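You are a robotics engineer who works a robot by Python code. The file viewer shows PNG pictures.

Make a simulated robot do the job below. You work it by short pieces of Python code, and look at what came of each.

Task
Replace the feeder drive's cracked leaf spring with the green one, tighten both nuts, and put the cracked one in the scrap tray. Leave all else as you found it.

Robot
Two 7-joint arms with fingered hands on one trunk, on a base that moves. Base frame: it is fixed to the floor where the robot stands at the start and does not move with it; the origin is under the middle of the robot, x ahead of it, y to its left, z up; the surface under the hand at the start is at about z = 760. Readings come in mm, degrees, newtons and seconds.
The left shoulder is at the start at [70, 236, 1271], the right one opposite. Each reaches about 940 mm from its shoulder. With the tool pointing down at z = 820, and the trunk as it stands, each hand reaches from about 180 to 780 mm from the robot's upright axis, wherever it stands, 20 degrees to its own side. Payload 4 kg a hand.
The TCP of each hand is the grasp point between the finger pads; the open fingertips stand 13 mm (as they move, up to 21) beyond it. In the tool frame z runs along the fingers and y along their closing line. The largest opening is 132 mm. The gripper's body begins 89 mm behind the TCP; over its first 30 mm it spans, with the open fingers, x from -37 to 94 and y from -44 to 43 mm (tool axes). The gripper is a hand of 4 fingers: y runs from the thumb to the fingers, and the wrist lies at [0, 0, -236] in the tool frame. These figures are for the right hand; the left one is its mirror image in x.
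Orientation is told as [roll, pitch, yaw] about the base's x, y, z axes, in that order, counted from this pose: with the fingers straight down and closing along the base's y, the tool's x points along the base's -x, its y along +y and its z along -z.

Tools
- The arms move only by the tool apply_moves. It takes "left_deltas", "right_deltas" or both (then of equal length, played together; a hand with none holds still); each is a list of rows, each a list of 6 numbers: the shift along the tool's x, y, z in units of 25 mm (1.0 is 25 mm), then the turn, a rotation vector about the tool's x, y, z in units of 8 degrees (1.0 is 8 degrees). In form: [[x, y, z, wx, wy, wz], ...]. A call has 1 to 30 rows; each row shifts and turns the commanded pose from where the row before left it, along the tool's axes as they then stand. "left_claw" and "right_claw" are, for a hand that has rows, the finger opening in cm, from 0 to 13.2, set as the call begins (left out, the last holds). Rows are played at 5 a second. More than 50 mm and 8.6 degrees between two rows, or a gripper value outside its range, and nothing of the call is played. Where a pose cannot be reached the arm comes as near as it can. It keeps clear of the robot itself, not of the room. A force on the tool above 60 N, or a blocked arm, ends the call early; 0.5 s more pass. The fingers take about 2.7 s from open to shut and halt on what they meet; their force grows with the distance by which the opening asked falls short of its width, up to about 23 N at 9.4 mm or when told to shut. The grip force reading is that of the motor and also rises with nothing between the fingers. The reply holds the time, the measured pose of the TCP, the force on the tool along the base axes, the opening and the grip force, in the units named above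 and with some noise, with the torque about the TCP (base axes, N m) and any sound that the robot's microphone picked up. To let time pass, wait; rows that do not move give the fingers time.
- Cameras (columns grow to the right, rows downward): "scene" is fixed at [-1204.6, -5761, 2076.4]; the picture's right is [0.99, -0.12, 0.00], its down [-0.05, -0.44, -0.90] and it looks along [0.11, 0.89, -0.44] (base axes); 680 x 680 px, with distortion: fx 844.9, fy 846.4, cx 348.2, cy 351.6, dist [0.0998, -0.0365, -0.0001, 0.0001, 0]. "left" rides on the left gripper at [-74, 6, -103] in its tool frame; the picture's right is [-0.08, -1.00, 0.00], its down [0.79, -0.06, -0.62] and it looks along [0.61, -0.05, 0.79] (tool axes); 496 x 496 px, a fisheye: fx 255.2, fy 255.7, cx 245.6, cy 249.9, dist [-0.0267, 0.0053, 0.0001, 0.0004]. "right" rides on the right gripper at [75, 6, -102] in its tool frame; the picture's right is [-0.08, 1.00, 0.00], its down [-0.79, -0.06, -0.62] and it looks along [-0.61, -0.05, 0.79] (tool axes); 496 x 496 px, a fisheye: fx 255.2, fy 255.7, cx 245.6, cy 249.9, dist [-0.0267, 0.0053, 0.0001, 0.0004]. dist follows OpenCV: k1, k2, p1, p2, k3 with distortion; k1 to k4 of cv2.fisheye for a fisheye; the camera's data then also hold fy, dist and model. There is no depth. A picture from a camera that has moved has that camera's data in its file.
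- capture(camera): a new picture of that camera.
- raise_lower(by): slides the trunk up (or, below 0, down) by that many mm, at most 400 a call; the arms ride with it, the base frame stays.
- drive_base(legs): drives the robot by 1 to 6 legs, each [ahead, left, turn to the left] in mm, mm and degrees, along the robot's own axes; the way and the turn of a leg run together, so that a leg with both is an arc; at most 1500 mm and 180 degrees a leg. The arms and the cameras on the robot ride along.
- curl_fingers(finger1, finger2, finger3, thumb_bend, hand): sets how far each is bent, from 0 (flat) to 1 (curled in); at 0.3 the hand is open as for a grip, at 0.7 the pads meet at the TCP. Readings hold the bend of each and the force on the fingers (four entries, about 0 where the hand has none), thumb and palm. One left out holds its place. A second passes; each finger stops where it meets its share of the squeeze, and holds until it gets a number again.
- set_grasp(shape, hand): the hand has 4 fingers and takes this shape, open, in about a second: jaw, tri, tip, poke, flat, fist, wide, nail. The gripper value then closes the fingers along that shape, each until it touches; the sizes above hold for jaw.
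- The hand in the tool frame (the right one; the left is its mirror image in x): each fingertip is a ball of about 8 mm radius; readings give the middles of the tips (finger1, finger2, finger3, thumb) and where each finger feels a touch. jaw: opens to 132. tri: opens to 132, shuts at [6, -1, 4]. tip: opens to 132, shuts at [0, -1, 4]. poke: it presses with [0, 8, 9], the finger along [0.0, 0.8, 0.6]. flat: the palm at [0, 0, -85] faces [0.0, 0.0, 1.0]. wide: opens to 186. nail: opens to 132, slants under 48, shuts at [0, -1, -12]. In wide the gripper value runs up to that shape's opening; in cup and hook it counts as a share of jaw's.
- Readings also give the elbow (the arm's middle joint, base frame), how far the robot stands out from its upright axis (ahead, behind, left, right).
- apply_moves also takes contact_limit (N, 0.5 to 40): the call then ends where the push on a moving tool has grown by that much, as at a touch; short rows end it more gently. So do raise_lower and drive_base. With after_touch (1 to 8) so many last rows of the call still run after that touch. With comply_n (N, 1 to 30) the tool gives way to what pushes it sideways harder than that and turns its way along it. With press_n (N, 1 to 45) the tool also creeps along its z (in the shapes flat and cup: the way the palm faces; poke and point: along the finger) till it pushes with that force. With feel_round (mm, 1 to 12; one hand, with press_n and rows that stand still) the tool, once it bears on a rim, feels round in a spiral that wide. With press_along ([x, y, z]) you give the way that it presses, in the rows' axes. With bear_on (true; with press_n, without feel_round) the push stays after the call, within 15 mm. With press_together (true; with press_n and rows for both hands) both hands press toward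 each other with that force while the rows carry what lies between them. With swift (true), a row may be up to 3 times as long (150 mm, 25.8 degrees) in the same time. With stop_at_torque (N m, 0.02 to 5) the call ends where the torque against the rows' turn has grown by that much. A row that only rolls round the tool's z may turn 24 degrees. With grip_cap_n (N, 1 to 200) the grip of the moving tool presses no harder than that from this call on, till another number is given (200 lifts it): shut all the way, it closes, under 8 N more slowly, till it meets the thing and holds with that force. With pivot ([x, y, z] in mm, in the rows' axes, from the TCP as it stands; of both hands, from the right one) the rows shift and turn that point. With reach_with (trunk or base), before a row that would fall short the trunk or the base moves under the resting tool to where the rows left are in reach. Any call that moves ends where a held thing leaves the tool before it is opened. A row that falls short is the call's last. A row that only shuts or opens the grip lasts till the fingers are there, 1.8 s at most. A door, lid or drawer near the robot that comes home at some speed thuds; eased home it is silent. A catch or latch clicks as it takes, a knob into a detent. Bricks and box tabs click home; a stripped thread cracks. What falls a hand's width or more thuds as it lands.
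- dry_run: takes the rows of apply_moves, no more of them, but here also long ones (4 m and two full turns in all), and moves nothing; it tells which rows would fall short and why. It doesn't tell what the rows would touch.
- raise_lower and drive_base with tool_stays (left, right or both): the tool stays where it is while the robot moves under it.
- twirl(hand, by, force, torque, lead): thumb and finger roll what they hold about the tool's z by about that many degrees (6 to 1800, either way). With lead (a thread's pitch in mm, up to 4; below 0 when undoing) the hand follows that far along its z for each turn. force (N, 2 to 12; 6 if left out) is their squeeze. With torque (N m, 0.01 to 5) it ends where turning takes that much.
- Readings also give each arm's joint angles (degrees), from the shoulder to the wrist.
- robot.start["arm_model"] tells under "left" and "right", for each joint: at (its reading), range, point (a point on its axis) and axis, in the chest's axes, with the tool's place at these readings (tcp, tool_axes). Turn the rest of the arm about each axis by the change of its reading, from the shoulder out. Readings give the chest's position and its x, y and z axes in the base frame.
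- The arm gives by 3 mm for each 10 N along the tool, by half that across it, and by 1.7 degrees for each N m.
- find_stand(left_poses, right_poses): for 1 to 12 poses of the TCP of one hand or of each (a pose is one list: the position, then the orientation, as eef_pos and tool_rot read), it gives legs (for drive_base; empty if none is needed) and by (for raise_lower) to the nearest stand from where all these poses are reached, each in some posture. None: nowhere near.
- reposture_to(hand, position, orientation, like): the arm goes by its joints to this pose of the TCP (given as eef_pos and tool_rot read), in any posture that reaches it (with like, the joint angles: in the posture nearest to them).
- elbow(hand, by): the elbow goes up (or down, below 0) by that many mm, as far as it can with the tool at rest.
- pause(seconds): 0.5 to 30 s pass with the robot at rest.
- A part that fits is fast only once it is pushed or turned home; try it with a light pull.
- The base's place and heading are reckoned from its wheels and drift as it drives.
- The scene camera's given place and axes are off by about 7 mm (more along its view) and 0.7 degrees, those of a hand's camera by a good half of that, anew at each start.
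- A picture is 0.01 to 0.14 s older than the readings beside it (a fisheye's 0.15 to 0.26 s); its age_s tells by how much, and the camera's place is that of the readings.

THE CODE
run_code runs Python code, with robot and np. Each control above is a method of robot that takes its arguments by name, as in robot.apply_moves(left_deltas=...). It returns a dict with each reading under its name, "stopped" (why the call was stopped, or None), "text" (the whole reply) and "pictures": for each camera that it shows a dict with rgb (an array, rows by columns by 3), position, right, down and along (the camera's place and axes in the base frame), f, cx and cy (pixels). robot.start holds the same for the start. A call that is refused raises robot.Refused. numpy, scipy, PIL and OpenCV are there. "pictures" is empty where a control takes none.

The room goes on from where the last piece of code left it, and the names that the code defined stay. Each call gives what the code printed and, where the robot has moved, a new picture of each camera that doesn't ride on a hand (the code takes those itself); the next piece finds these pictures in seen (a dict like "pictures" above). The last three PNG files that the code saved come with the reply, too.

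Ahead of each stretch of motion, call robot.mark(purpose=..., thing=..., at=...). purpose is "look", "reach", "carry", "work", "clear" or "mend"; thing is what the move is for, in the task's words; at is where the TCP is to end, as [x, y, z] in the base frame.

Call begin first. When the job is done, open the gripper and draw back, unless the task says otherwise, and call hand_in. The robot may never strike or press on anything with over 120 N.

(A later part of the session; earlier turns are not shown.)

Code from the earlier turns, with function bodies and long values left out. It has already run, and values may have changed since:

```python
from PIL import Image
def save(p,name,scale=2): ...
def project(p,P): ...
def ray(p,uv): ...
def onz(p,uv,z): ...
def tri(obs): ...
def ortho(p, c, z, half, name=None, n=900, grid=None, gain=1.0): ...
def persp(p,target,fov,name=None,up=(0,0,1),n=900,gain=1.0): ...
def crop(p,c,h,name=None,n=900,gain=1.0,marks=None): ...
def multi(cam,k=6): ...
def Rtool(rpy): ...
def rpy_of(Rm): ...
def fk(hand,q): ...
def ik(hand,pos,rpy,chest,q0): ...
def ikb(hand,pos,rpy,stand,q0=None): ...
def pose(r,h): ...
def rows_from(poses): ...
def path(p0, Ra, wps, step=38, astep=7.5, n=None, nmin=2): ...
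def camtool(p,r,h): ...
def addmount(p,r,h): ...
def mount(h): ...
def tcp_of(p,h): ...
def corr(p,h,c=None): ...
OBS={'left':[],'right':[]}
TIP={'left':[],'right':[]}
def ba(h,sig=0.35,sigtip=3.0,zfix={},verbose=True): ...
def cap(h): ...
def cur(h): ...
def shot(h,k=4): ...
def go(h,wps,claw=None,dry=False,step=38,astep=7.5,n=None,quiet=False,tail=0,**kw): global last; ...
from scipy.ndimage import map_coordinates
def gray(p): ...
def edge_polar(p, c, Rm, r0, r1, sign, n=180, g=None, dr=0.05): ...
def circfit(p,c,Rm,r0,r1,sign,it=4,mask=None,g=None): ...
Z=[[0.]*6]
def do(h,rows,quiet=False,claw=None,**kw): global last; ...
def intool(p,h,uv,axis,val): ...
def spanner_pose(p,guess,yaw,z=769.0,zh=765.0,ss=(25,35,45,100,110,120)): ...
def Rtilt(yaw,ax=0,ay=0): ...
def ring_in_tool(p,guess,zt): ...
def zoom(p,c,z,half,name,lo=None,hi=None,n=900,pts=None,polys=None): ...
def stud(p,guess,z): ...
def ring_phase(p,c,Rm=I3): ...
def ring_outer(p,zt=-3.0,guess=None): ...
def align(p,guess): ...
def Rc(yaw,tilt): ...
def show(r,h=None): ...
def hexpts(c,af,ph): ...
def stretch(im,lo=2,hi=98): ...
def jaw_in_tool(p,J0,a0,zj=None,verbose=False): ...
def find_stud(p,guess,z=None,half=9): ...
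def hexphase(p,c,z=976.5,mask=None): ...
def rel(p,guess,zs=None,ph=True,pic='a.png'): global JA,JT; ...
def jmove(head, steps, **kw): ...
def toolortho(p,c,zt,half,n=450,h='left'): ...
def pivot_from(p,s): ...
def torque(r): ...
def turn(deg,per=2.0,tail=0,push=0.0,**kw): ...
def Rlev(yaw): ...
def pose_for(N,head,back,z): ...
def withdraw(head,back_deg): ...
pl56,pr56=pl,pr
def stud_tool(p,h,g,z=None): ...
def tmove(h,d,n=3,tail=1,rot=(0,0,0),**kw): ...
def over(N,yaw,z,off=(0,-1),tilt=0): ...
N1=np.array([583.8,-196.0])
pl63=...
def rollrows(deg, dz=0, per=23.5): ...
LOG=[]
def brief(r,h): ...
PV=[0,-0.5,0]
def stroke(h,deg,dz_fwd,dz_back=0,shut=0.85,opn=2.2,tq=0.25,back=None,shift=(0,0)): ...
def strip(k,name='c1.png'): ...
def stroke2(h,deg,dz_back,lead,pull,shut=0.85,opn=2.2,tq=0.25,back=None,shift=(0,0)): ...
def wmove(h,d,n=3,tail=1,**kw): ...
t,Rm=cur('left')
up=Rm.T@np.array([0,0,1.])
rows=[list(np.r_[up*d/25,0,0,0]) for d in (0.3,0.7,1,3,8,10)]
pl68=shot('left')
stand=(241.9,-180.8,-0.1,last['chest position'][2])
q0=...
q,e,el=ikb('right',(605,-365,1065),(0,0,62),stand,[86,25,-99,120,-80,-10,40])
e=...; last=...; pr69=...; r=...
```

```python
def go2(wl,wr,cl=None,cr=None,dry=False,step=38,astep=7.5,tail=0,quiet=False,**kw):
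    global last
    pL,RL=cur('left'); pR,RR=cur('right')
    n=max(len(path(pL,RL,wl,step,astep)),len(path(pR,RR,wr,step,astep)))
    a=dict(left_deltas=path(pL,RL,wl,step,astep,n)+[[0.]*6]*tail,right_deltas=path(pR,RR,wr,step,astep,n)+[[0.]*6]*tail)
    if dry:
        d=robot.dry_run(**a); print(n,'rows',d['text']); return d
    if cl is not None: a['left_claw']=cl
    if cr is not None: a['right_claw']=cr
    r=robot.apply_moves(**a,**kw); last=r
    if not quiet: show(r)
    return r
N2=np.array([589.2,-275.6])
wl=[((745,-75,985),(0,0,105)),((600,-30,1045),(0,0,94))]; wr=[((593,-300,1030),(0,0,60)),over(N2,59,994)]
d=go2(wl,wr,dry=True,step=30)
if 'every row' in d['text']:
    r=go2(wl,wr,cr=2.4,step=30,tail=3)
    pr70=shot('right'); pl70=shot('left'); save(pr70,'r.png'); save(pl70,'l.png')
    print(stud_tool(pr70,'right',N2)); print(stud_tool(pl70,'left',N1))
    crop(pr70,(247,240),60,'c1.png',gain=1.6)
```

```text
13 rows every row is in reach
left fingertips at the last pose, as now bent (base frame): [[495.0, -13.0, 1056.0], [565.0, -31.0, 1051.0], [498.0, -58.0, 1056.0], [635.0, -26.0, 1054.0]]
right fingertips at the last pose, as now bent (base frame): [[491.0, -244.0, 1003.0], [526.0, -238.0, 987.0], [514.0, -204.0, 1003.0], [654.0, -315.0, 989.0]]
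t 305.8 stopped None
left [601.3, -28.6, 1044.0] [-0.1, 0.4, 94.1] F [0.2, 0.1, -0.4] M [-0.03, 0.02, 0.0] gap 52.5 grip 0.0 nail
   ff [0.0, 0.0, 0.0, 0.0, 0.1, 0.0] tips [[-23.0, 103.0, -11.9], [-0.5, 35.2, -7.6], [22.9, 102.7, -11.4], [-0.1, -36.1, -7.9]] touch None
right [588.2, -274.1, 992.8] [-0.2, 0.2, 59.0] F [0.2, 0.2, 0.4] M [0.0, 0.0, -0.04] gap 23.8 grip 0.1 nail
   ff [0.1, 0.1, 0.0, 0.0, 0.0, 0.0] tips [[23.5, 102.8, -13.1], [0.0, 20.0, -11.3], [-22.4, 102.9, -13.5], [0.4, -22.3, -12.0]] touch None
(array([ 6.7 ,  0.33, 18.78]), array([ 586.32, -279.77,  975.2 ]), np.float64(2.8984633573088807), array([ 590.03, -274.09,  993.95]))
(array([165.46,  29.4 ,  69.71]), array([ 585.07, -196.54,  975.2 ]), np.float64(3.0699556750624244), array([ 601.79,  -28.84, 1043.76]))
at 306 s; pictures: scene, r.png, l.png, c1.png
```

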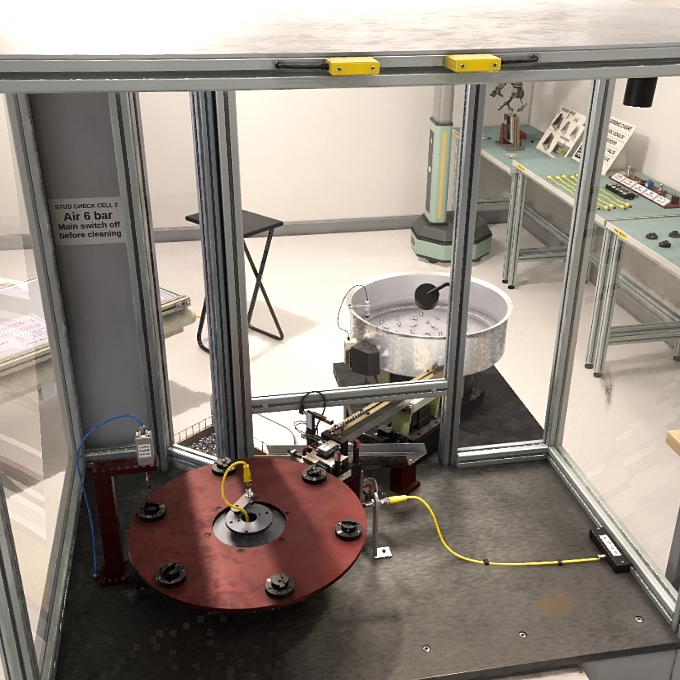

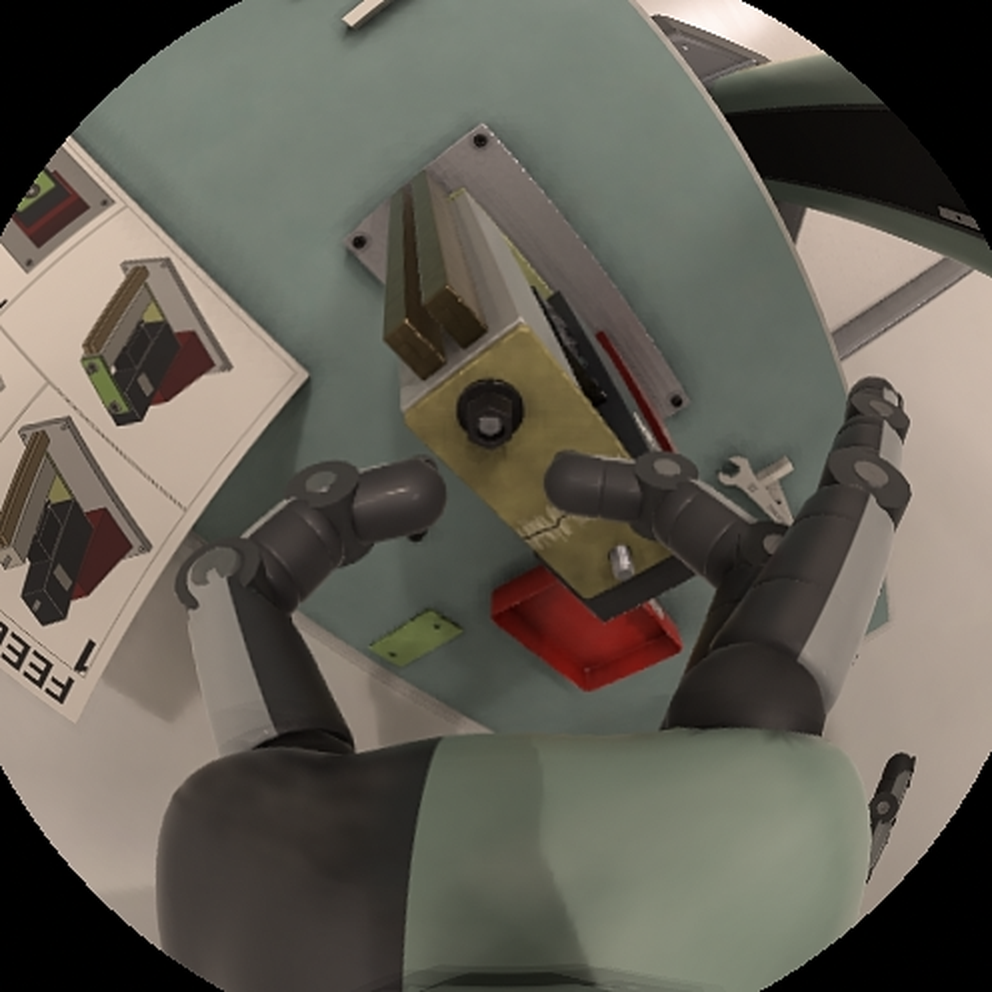

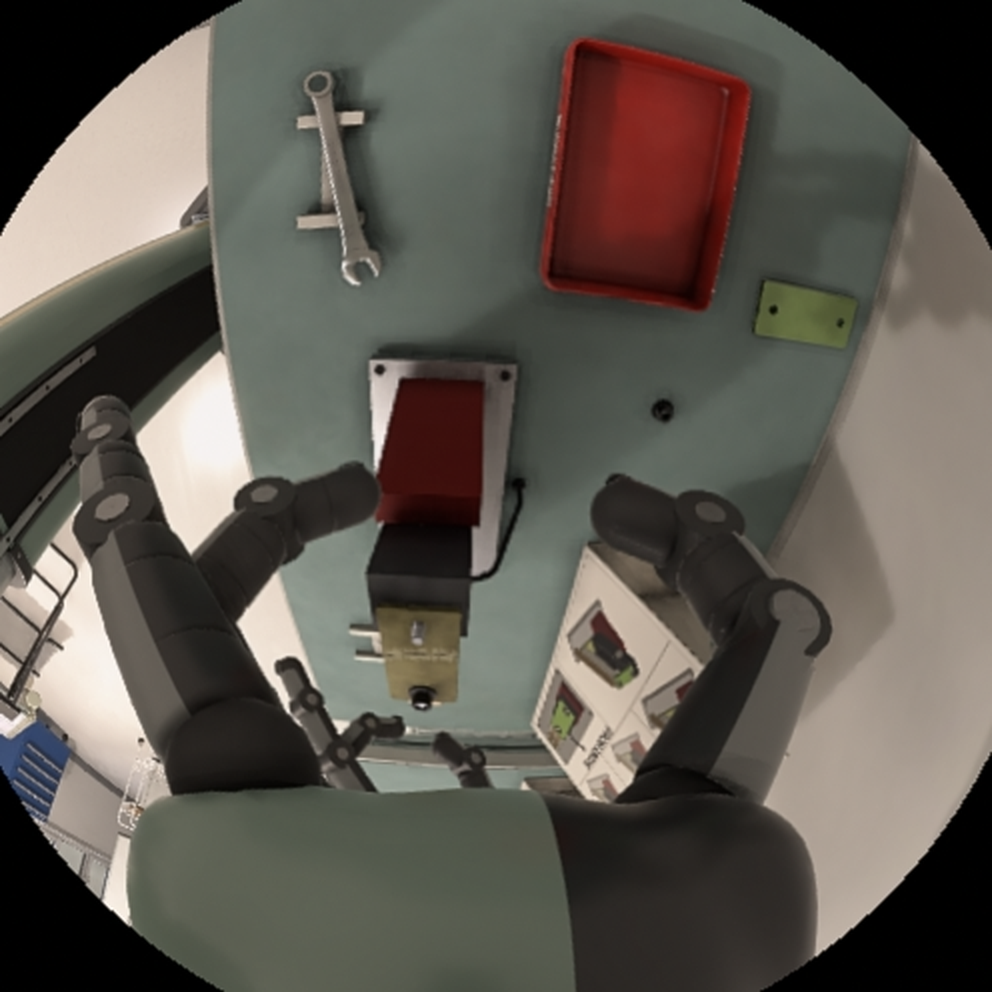

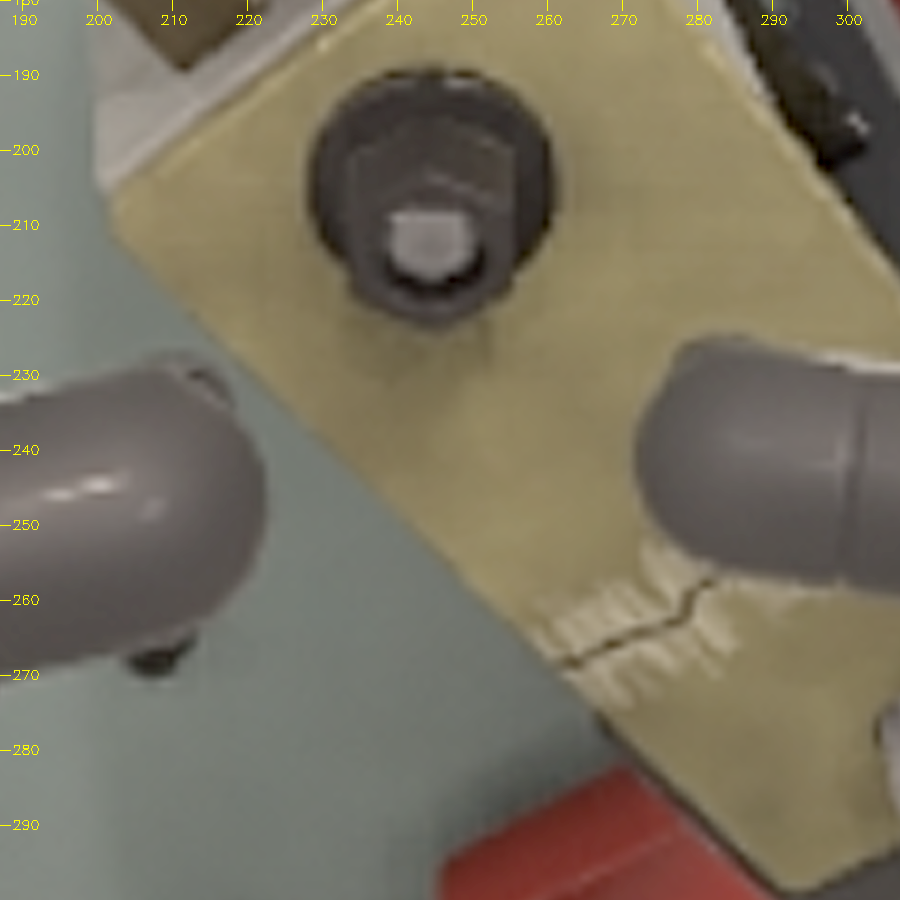

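```python
def blob(p,uv,h=5,sign=-1,it=3):
    g=p['rgb'].astype(float).mean(2); uv=np.array(uv,float)
    for _ in range(it):
        t=np.linspace(-h,h,41); U,V=np.meshgrid(uv[0]+t,uv[1]+t); w=sign*map_coordinates(g,[V,U],order=1)
        m=np.hypot(U-uv[0],V-uv[1])<=h; thr=(np.percentile(w[m],20)+w[m].max())/2; ww=np.clip(w-thr,0,None)*m
        uv=np.array([(U*ww).sum(),(V*ww).sum()])/ww.sum()
    return uv
def px2(u,v): return ((u+.5)/2-.5,(v+.5)/2-.5)
OBS['right']=[]
for p,d in [(pr56,dict(b1=(672,145),b2=(676,231),b3=(842,163))),(pr69,dict(b1=(566,230),b2=(460,299),b3=(691,437))),(pr70,dict(b1=(480,141),b2=(360,242),b3=(676,401)))]:
    for n,uv in d.items(): OBS['right'].append((p,n,blob(p,px2(*uv),4.5)))
for p,g1,g2 in [(pr56,(587,-200.5),(592,-279.5)),(pr69,None,None),(pr70,None,None)]:
    c2=find_stud(p,g2 if g2 else N2+[-2,-3])[0]; OBS['right'].append((p,'n2',project(p,c2)[0]))
    if g1: c1=find_stud(p,g1)[0]; OBS['right'].append((p,'n1',project(p,c1)[0]))
crop(pr70,(311,283),16,'c1.png'); crop(pr69,(335,279),16,'c2.png')
for o in OBS['right']: print(o[1],o[2])
t,Rm=tcp_of(pr70,'right')
for tp in [[0.0,20.0,-11.3],[0.4,-22.3,-12.0]]: print(project(pr70,t+Rm@np.array(tp)))
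t,Rm=tcp_of(pl63,'left')
for tp in [[-0.1,20.8,-10.4],[-0.3,-22.4,-12.7]]: print(project(pl63,t+Rm@np.array(tp)))
print(TIP['right'])
```

```text
b1 [336.08  72.01]
b2 [338.82 114.88]
b3 [421.11  81.58]
b1 [282.59 114.39]
b2 [229.92 149.41]
b3 [345.17 218.17]
b1 [239.56  69.89]
b2 [179.07 120.74]
b3 [337.92 200.58]
n2 [419.11 107.41]
n1 [452.49 113.16]
n2 [307.09 237.87]
n2 [244.54 212.56]
[[287.68 254.81]]
[[197.56 260.47]]
[[199.24 253.87]]
[[287.8  261.19]]
[]
at 306 s; pictures: c1.png, c2.png
```

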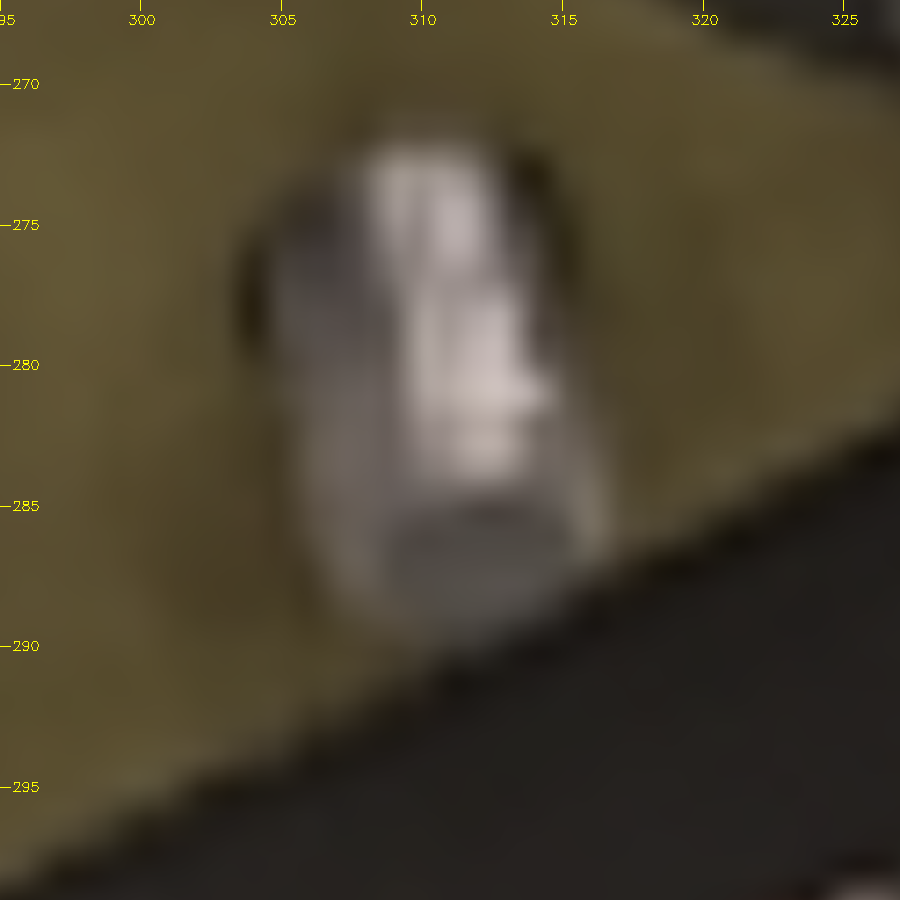

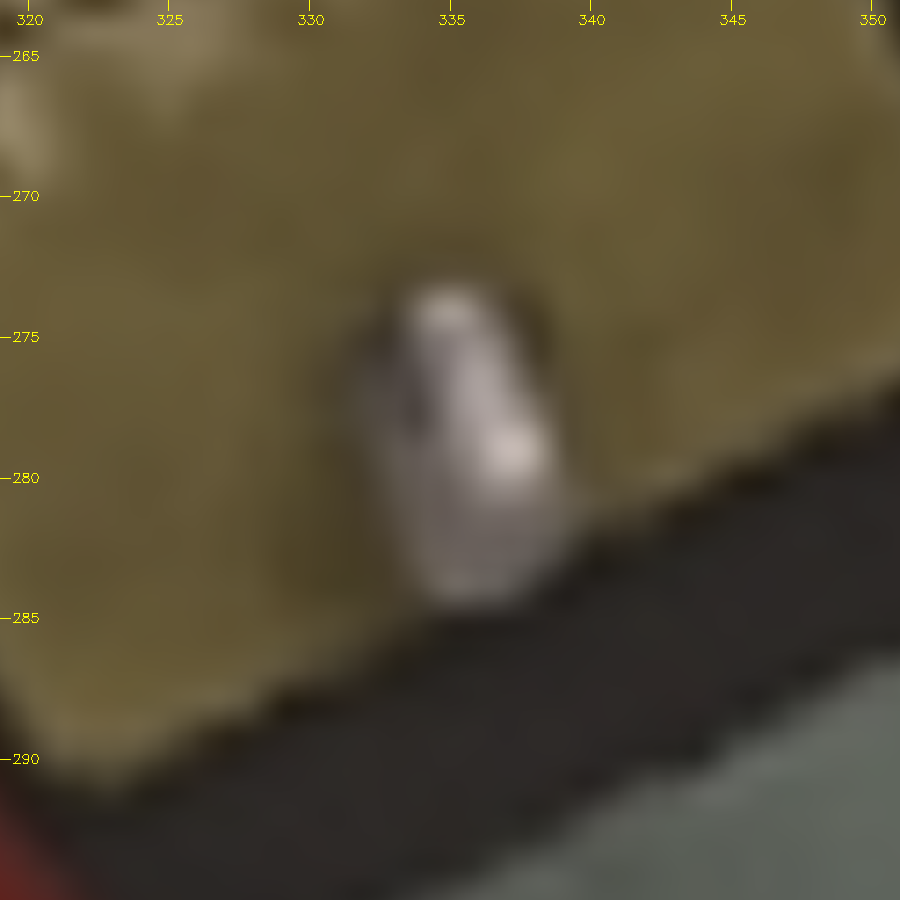

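```python
OBS['right']+= [(pr70,'n1',np.array([312.0,287.4])),(pr69,'n1',np.array([336.3,282.3]))]
TIP['right']=[(pr70,[0.0,20.0,-11.3],np.array([290.8,240.7])),(pr70,[0.4,-22.3,-12.0],np.array([202.2,247.8]))]
X=ba('right',sig=0.7,sigtip=1.0,zfix={'n1':(975.2,0.7),'n2':(975.2,0.7)})
pr70=corr(pr70,'right'); print(stud_tool(pr70,'right',N2))
```

```text
corr [-1.42  7.3  -3.97  0.59 -0.3  -0.09] sd [0.65 0.7  1.93 0.21 0.25 0.16] rms px 0.4045612077537622
   b1 [ 544.6  -356.08  775.41] [0.37 0.74 0.26]
   b2 [ 645.18 -349.84  775.03] [0.39 0.74 0.27]
   b3 [ 530.79 -129.85  779.02] [0.32 0.69 0.26]
   n1 [ 586.61 -197.84  975.22] [0.33 0.36 1.05]
   n2 [ 591.4  -276.4   975.19] [0.85 0.76 0.33]
  tips [-0.27  1.4   1.03 -0.18]
(array([ 0.99, -2.36, 18.76]), array([ 591.57, -276.27,  975.2 ]), np.float64(3.0541226968959565), array([ 590.03, -274.09,  993.95]))
at 306 s; pictures: none, as the robot has not moved
```

```python
pr69=corr(pr69,'right')
ortho(pr70,(591,-295),959,40,'a.png',grid=10,gain=1.5); ortho(pl63,(591,-295),959,40,'b.png',grid=10,gain=1.5);
```

```text
at 306 s; pictures: a.png, b.png
```

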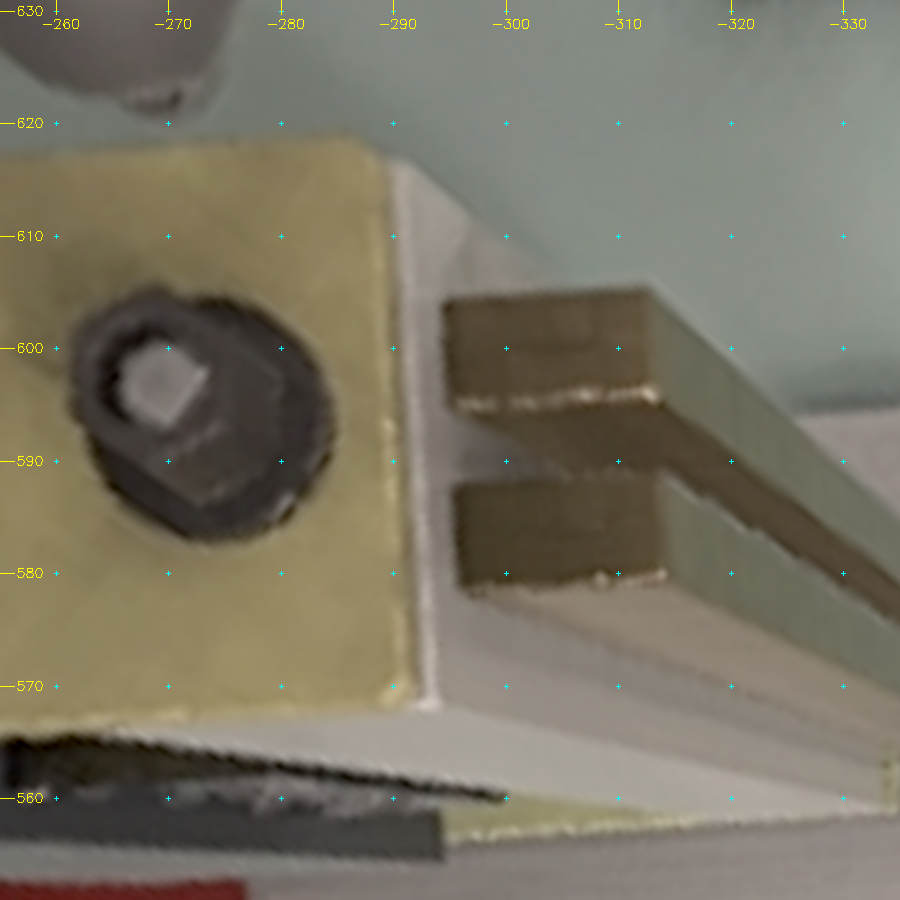

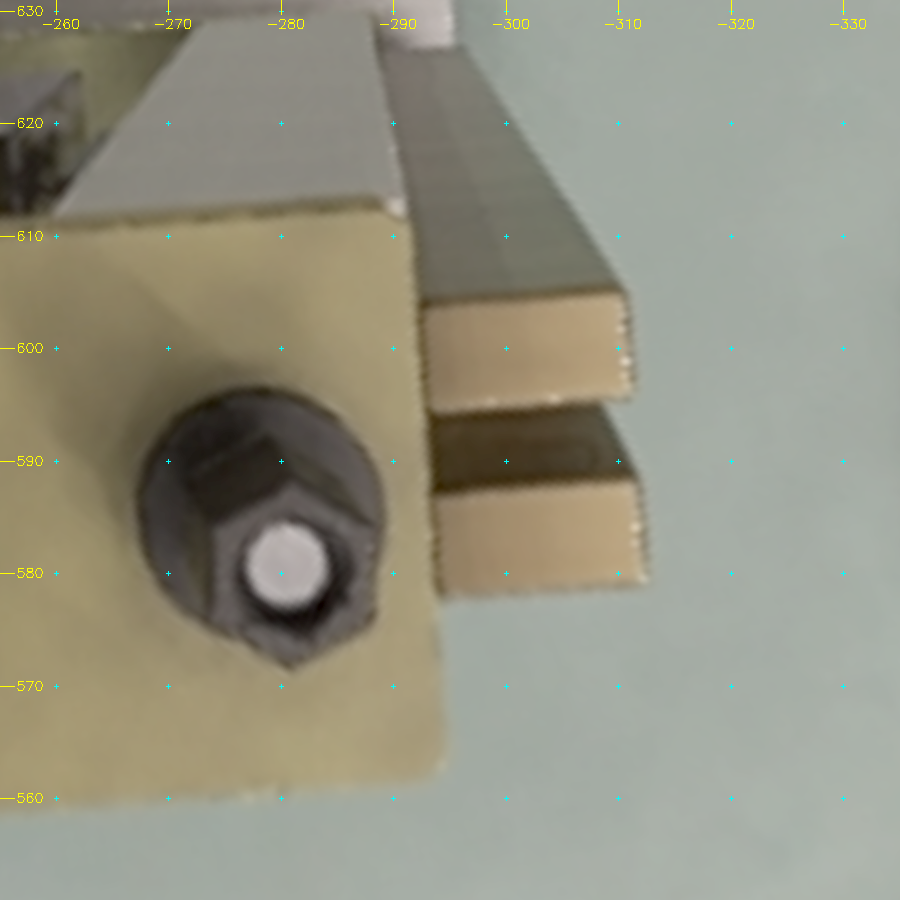

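```python
r=tmove('right',(0.7,-1.2,30.8),n=5,tail=3,contact_limit=3)
pr71=shot('right'); crop(pr71,(247,240),50,'c1.png',gain=1.5)
try: print(stud_tool(pr71,'right',N2+[2,0]))
except Exception as e: print(e)
```

```text
t 307.9 stopped None
right [590.0, -276.7, 962.2] [-0.2, 0.2, 59.0] F [0.1, 0.7, -0.4] M [-0.01, 0.02, 0.03] gap 23.8 grip 0.1 nail
   ff [0.0, 0.1, 0.1, 0.1, 0.0, 0.0] tips [[23.5, 102.8, -13.1], [0.0, 20.0, -11.3], [-22.4, 102.9, -13.5], [0.4, -22.3, -12.0]] touch None
   cur [ 590.46 -277.05  963.25] [-0.26  0.26 59.  ]
(array([ -1.43,   0.7 , -12.05]), array([ 590.54, -275.35,  975.2 ]), np.float64(3.109584120466803), array([ 590.43, -277.01,  963.16]))
at 308 s; pictures: scene, c1.png
```

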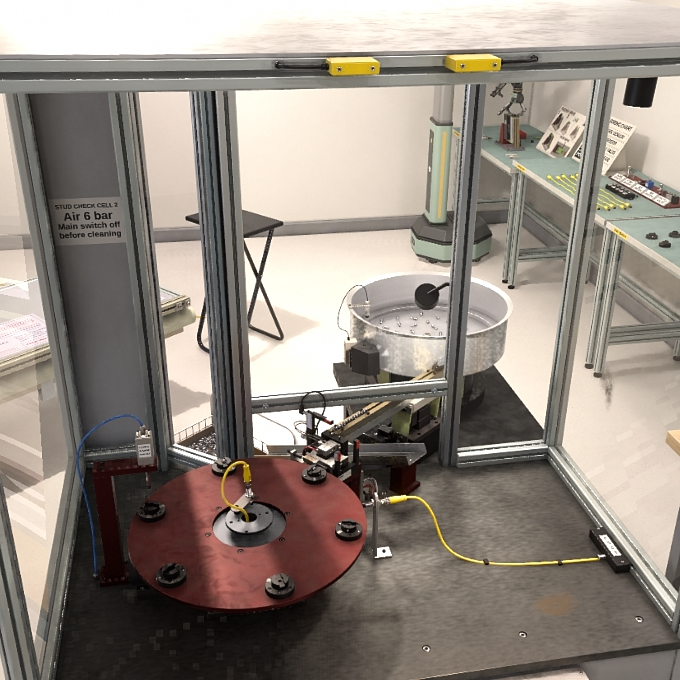

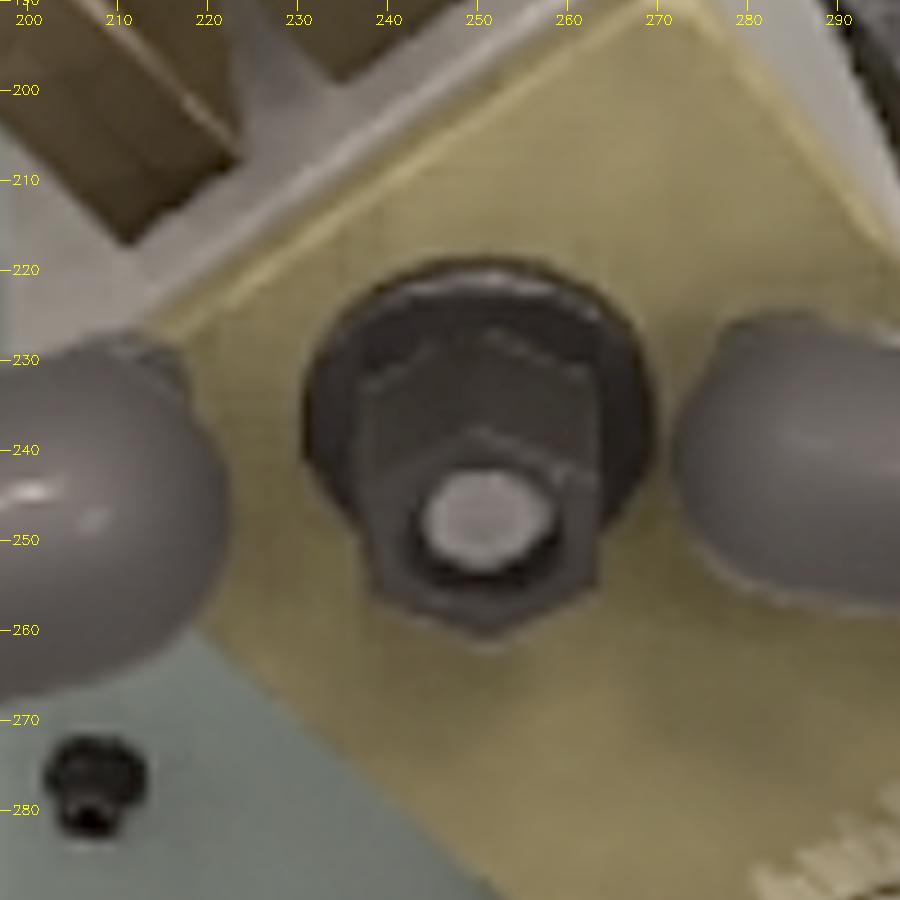

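```python
def strip(k,name='c1.png'):
    ims=[crop(p,(245,248) if h=='left' else (247,238),32,None,n=450,gain=1.6) for h,p,r in LOG[-k:]]
    while len(ims)%3: ims.append(np.zeros_like(ims[0]))
    Image.fromarray(np.vstack([np.hstack(ims[i:i+3]) for i in range(0,len(ims),3)])).save(name)
robot.mark(purpose='work',thing='right nut',at=[590,-276,969])
r=do('right',[[-1.0/25,1.4/25,0,0,0,0]]+Z*2,claw=0.85,quiet=True); brief(r,'right')
LOG.append(('right',shot('right',2),r))
if not r['stopped'] and r['right_finger forces'][1]>3:
    r=do('right',rollrows(200,0.7)+Z*2,quiet=True,pivot=PV,stop_at_torque=0.25); brief(r,'right'); print(r['right_joint angles'])
    LOG.append(('right',shot('right',2),r))
strip(2)
```

```text
t 309.0 None [588.0, -275.1, 961.5] 59.0 F [-1.0, 0.1, 2.4] Mz 0.0 gap 14.8 ff 5.5 3.8 [-0.2, 8.9, -4.6] [-0.8, -11.7, -3.6] 
 t 311.7 None [591.1, -276.2, 963.3] -100.8 F [0.0, 0.7, 3.4] Mz -0.01 gap 13.3 ff 11.8 12.1 [0.6, 9.8, -3.8] [0.6, -12.0, -4.4] 
[106.1, 17.0, -128.5, 129.0, -54.3, -8.0, -154.9]
at 312 s; pictures: scene, c1.png
```

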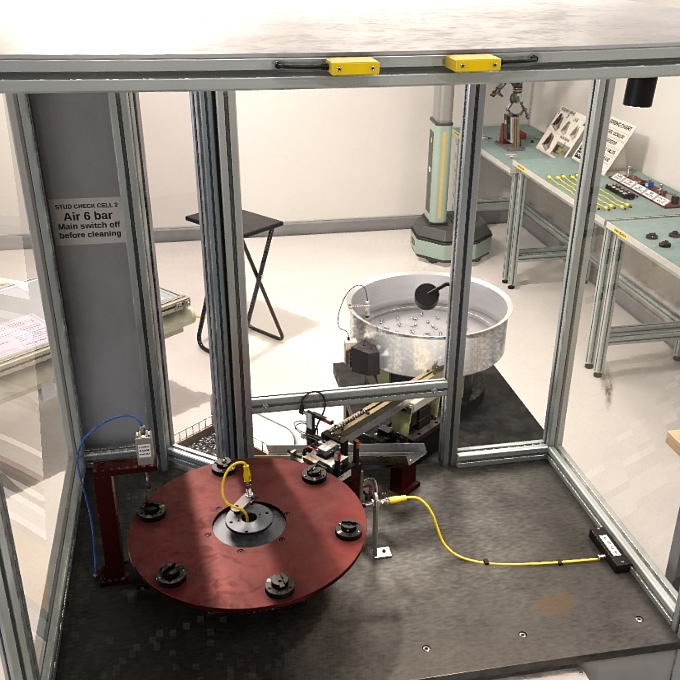

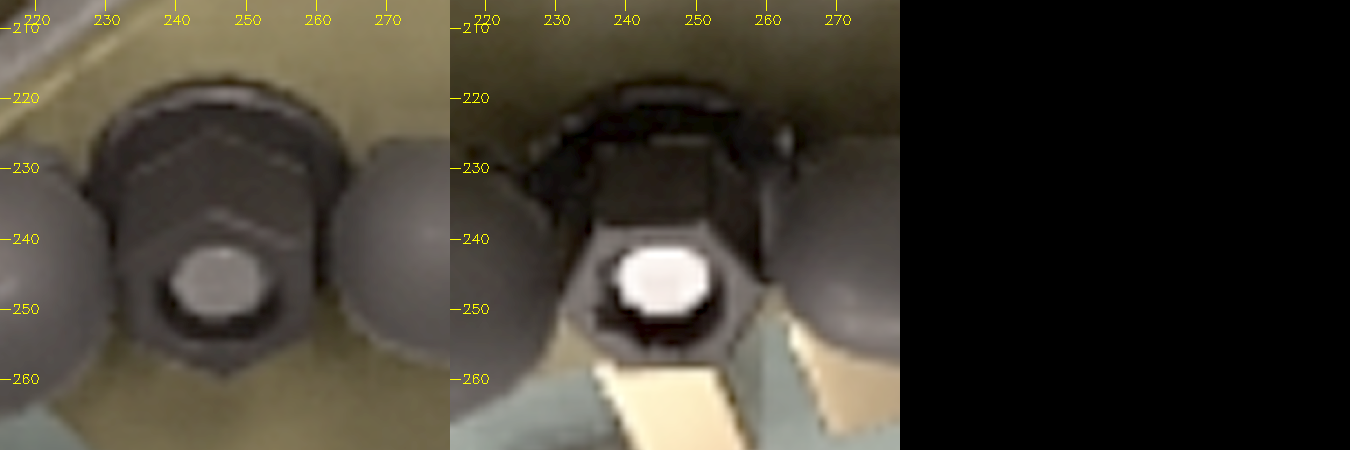

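```python
r=stroke('right',200,0.7,dz_back=0.4)
for i in range(2):
    if not r['stopped']: r=stroke('right',200,0.7)
strip(3)
```

```text
t 315.6 None [589.2, -275.7, 963.5] 58.6 F [0.4, -0.3, -0.7] Mz 0.0 gap 21.6 ff 0.2 0.1 None None 
 t 319.1 None [591.4, -276.3, 963.8] -100.9 F [-0.3, 1.6, 2.3] Mz 0.0 gap 13.5 ff 10.5 10.6 [0.0, 8.7, -4.0] [0.1, -11.2, -4.7] 
 t 322.5 None [588.1, -275.7, 963.1] 58.9 F [0.7, -0.2, 0.3] Mz 0.0 gap 21.9 ff 0.0 0.1 None None 
 t 325.6 None [590.1, -276.6, 965.4] -100.8 F [0.0, -0.8, 1.7] Mz -0.01 gap 13.4 ff 11.9 11.6 [-0.1, 8.6, -4.2] [0.6, -11.5, -3.6] 
 t 329.1 None [590.1, -276.3, 964.4] 58.7 F [-0.1, 0.2, 0.3] Mz -0.01 gap 22.4 ff 0.0 0.0 None None 
 t 332.5 None [589.6, -276.0, 966.3] -101.0 F [2.3, 0.3, 1.1] Mz -0.02 gap 13.8 ff 13.5 10.6 [-0.4, 9.6, -3.8] [0.3, -10.8, -4.1]
at 333 s; pictures: scene, c1.png
```

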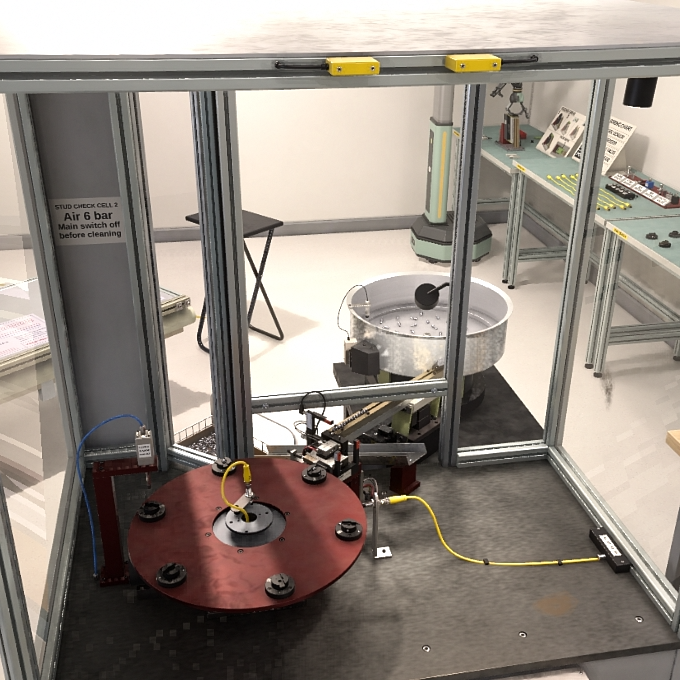

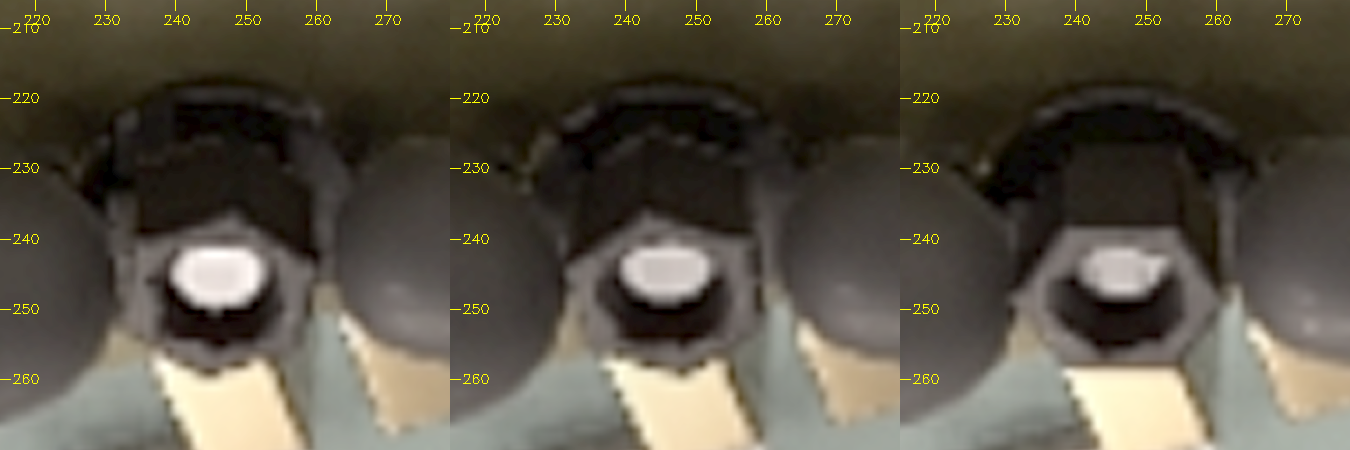

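```python
for i in range(3):
    if not r['stopped']: r=stroke('right',200,0.7,dz_back=0.1)
if not r['stopped']:
    r=stroke2('right',200,0,1.25,3.0)
    if not r['stopped'] and r['right_contact_force'][2]<-1.5:
        r=stroke2('right',200,-3.0,1.25,3.0)
strip(6)
```

```text
t 336.0 None [588.5, -276.3, 966.4] 59.0 F [-0.5, 0.2, -0.3] Mz -0.01 gap 22.5 ff 0.0 0.0 None None 
 t 339.3 None [591.3, -275.2, 966.6] -100.8 F [2.6, 0.9, 3.1] Mz -0.02 gap 13.3 ff 12.0 9.1 [0.0, 10.2, -3.5] [-0.2, -11.5, -2.8] 
 t 342.8 None [589.7, -276.4, 965.6] 58.7 F [-0.2, 0.0, 0.7] Mz -0.03 gap 21.7 ff 0.1 0.0 None None 
 t 346.3 None [590.6, -274.4, 966.5] -100.6 F [1.2, 4.8, 1.5] Mz -0.03 gap 13.1 ff 11.2 10.3 [-0.4, 8.8, -4.7] [0.1, -11.5, -4.6] 
 t 349.8 None [590.1, -276.7, 966.7] 58.7 F [-0.2, 1.1, -0.1] Mz 0.02 gap 21.8 ff 0.1 0.0 None None 
 t 353.2 None [591.2, -276.7, 968.7] -100.9 F [0.4, 1.2, 2.3] Mz -0.03 gap 12.8 ff 10.7 9.8 [0.1, 9.2, -3.1] [0.3, -12.1, -4.6] 
 t 356.9 None [590.0, -276.7, 967.8] 58.9 F [0.3, 0.6, 0.0] Mz 0.0 gap 21.7 ff 0.1 0.1 None None 
 t 360.3 None [590.0, -274.7, 969.2] -100.8 F [1.8, 1.9, -2.8] Mz 0.0 gap 11.6 ff 8.0 5.3 [0.9, 9.8, -2.1] [-1.4, -10.7, -2.8] 
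 t 364.6 None [590.2, -276.0, 968.2] 58.8 F [-1.3, 0.2, 0.7] Mz -0.01 gap 22.2 ff 0.1 0.0 None None 
 t 368.1 None [590.7, -274.7, 972.3] -100.9 F [0.4, -0.3, -0.3] Mz 0.02 gap 12.3 ff 9.6 8.7 [-1.3, 8.9, -2.9] [-0.6, -10.8, -2.7]
at 368 s; pictures: scene, c1.png
```

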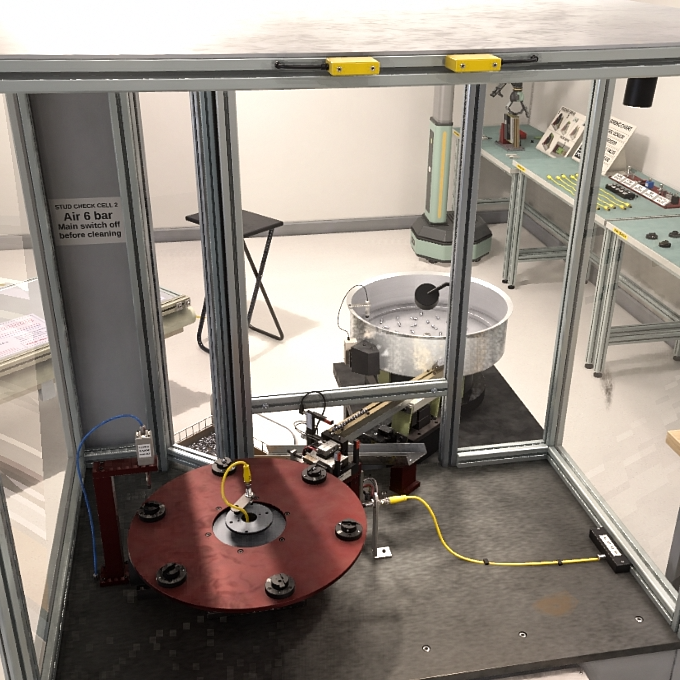

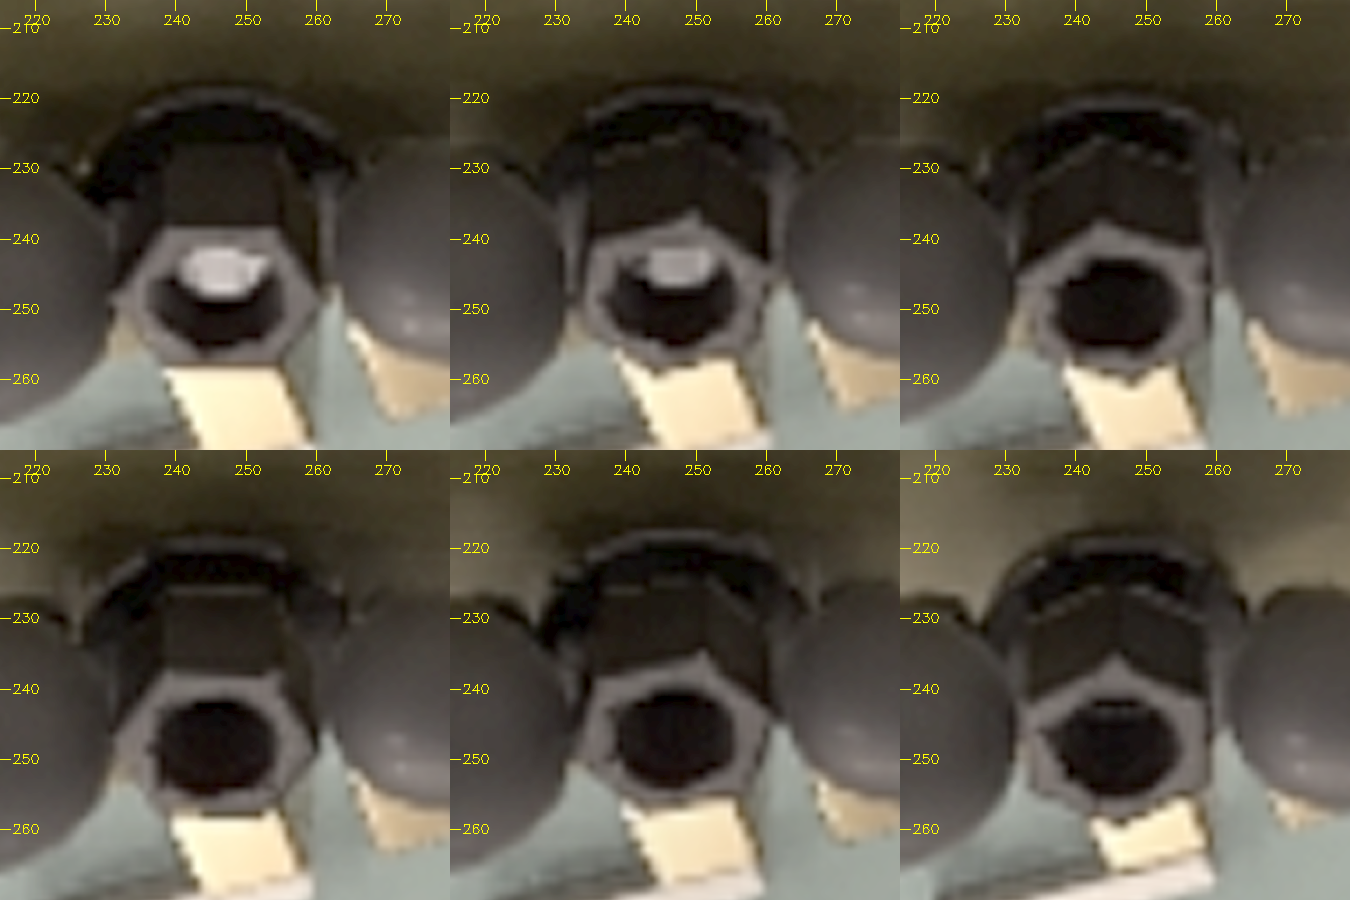

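```python
RP_free=cur('right'); pr_free=LOG[-1][1]; print(RP_free[0], last['right_eef_pos'])
robot.mark(purpose='carry',thing='right nut',at=[600,-455,1025])
r=do('right',[[0,0,-3/25,0,0,0],[0,0,-6/25,0,0,0],[0,0,-8/25,0,0,0]]+Z*2,quiet=True); brief(r,'right')
pr72=shot('right'); RP_up=cur('right'); save(pr72,'r.png')
if not r['stopped'] and r['right_finger forces'][1]>3:
    C=(N1+N2)/2; HD=np.degrees(np.arctan2(*(N1-N2)[::-1])); print(C,HD)
    robot.mark(purpose='reach',thing='cracked leaf spring',at=[float(C[0]),float(C[1]),953])
    Rr=Rtool((0,0,259))
    wl=[((595,-90,1040),(0,0,94)),((588,-200,1015),(0,0,93.8)),over(C,93.8,990,off=(0,-0.5))]
    wr=[((592,-330,1012),Rr),((597,-420,1025),Rr),((600,-455,1025),Rr)]
    d=go2(wl,wr,dry=True,step=26)
    if 'every row' in d['text']:
        r=go2(wl,wr,cl=6.0,step=26,tail=3)
        pl73=shot('left'); save(pl73,'l.png'); ortho(pl73,C,961,65,'a.png',grid=10,gain=1.5)
```

```text
[ 589.91 -275.18  972.19] [590.7, -274.7, 972.3]
 t 369.2 None [592.2, -274.5, 988.3] -101.0 F [-1.1, -0.8, -0.4] Mz 0.02 gap 12.4 ff 9.3 8.9 [-1.5, 9.2, -3.5] [-0.1, -10.9, -3.1] 
[ 586.5 -235.8] 93.88095331927333
11 rows right hand would fall short: row 8, 9, 10 (row 8: joint 3, 7 at its end (1 is at the shoulder); short by 11.0 mm and 0.0 degrees; another posture of the arm reaches the last pose; with reach_with the robot looks for a place from which the rows are in reach)
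left fingertips at the last pose, as now bent (base frame): [[480.0, -219.0, 1003.0], [550.0, -237.0, 998.0], [483.0, -265.0, 1003.0], [621.0, -233.0, 1000.0]]
right fingertips at the last pose, as now bent (base frame): [[682.0, -449.0, 1023.0], [613.0, -459.0, 1036.0], [672.0, -494.0, 1023.0], [583.0, -453.0, 1038.0]]
at 369 s; pictures: scene, r.png
```

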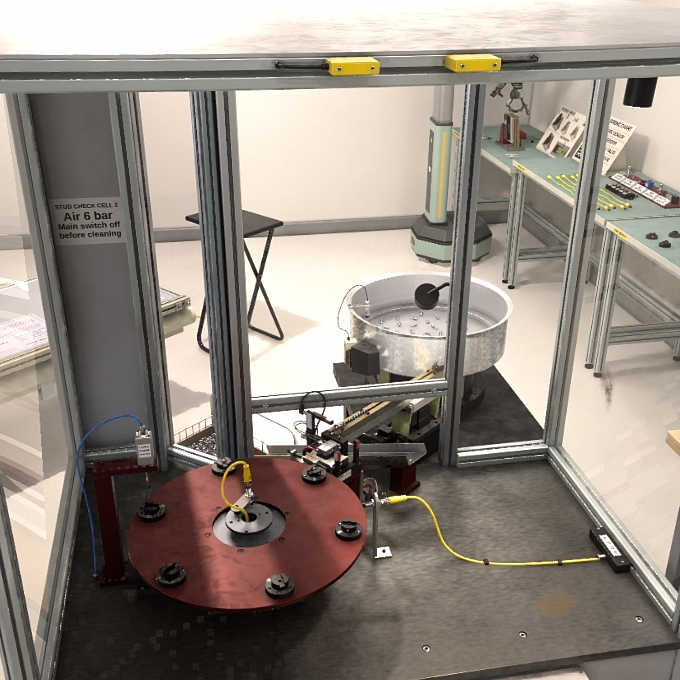

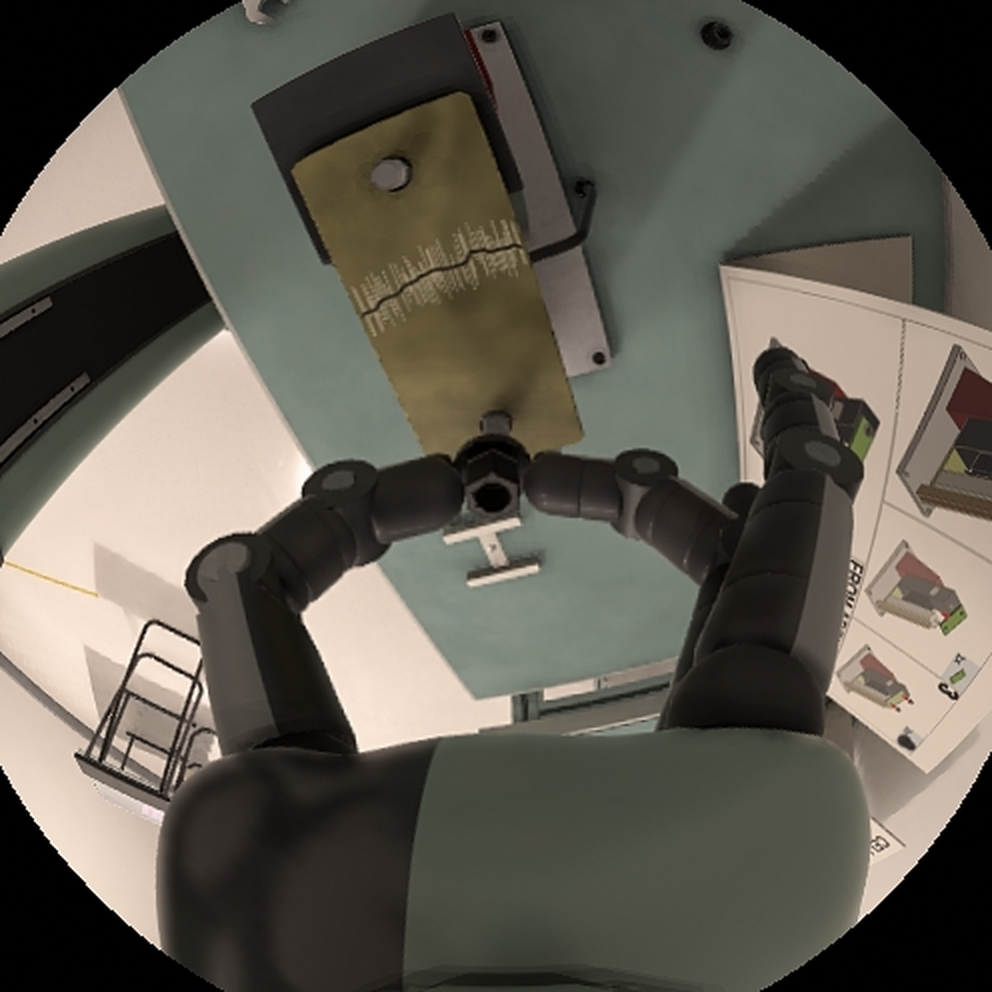

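```python
wr=[((594,-330,1012),(0,0,235)),((600,-410,1020),(0,0,195)),((605,-440,1020),(0,0,170))]
wl=[((598,-70,1043),(0,0,94)),((590,-170,1025),(0,0,93.8)),over(C,93.8,990,off=(0,-0.5))]
d=go2(wl,wr,dry=True,step=26)
if 'every row' in d['text']:
    r=go2(wl,wr,cl=6.0,step=26,tail=3)
    pl73=shot('left'); save(pl73,'l.png'); ortho(pl73,C,961,65,'a.png',grid=10,gain=1.5)
    pr73=shot('right'); save(pr73,'r.png')
```

```text
14 rows every row is in reach
left fingertips at the last pose, as now bent (base frame): [[480.0, -219.0, 1003.0], [550.0, -237.0, 998.0], [483.0, -265.0, 1003.0], [620.0, -233.0, 1000.0]]
right fingertips at the last pose, as now bent (base frame): [[614.0, -523.0, 1018.0], [602.0, -455.0, 1032.0], [569.0, -514.0, 1018.0], [608.0, -425.0, 1034.0]]
t 373.5 stopped None
left [587.1, -235.3, 991.5] [0.2, -0.4, 93.7] F [-0.7, -0.1, -0.2] M [0.0, 0.02, 0.01] gap 58.7 grip 0.1 nail
   ff [0.1, 0.0, 0.0, 0.0, 0.1, 0.0] tips [[-23.0, 103.0, -11.9], [-0.8, 38.7, -3.3], [22.9, 102.7, -11.4], [0.4, -38.9, -4.3]] touch None
right [605.9, -442.2, 1020.8] [0.0, 0.1, 170.4] F [-0.9, -0.8, 0.2] M [-0.02, 0.04, 0.01] gap 12.3 grip 9.5 nail
   ff [0.1, 8.8, 0.1, 0.0, 8.6, 0.1] tips [[23.0, 78.6, 3.3], [0.1, 14.1, -10.3], [-23.6, 77.6, 3.3], [-0.3, -16.8, -12.1]] touch [None, [-1.1, 8.7, -3.0], None, [0.2, -11.5, -2.3]]
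at 373 s; pictures: scene, l.png, a.png, r.png
```

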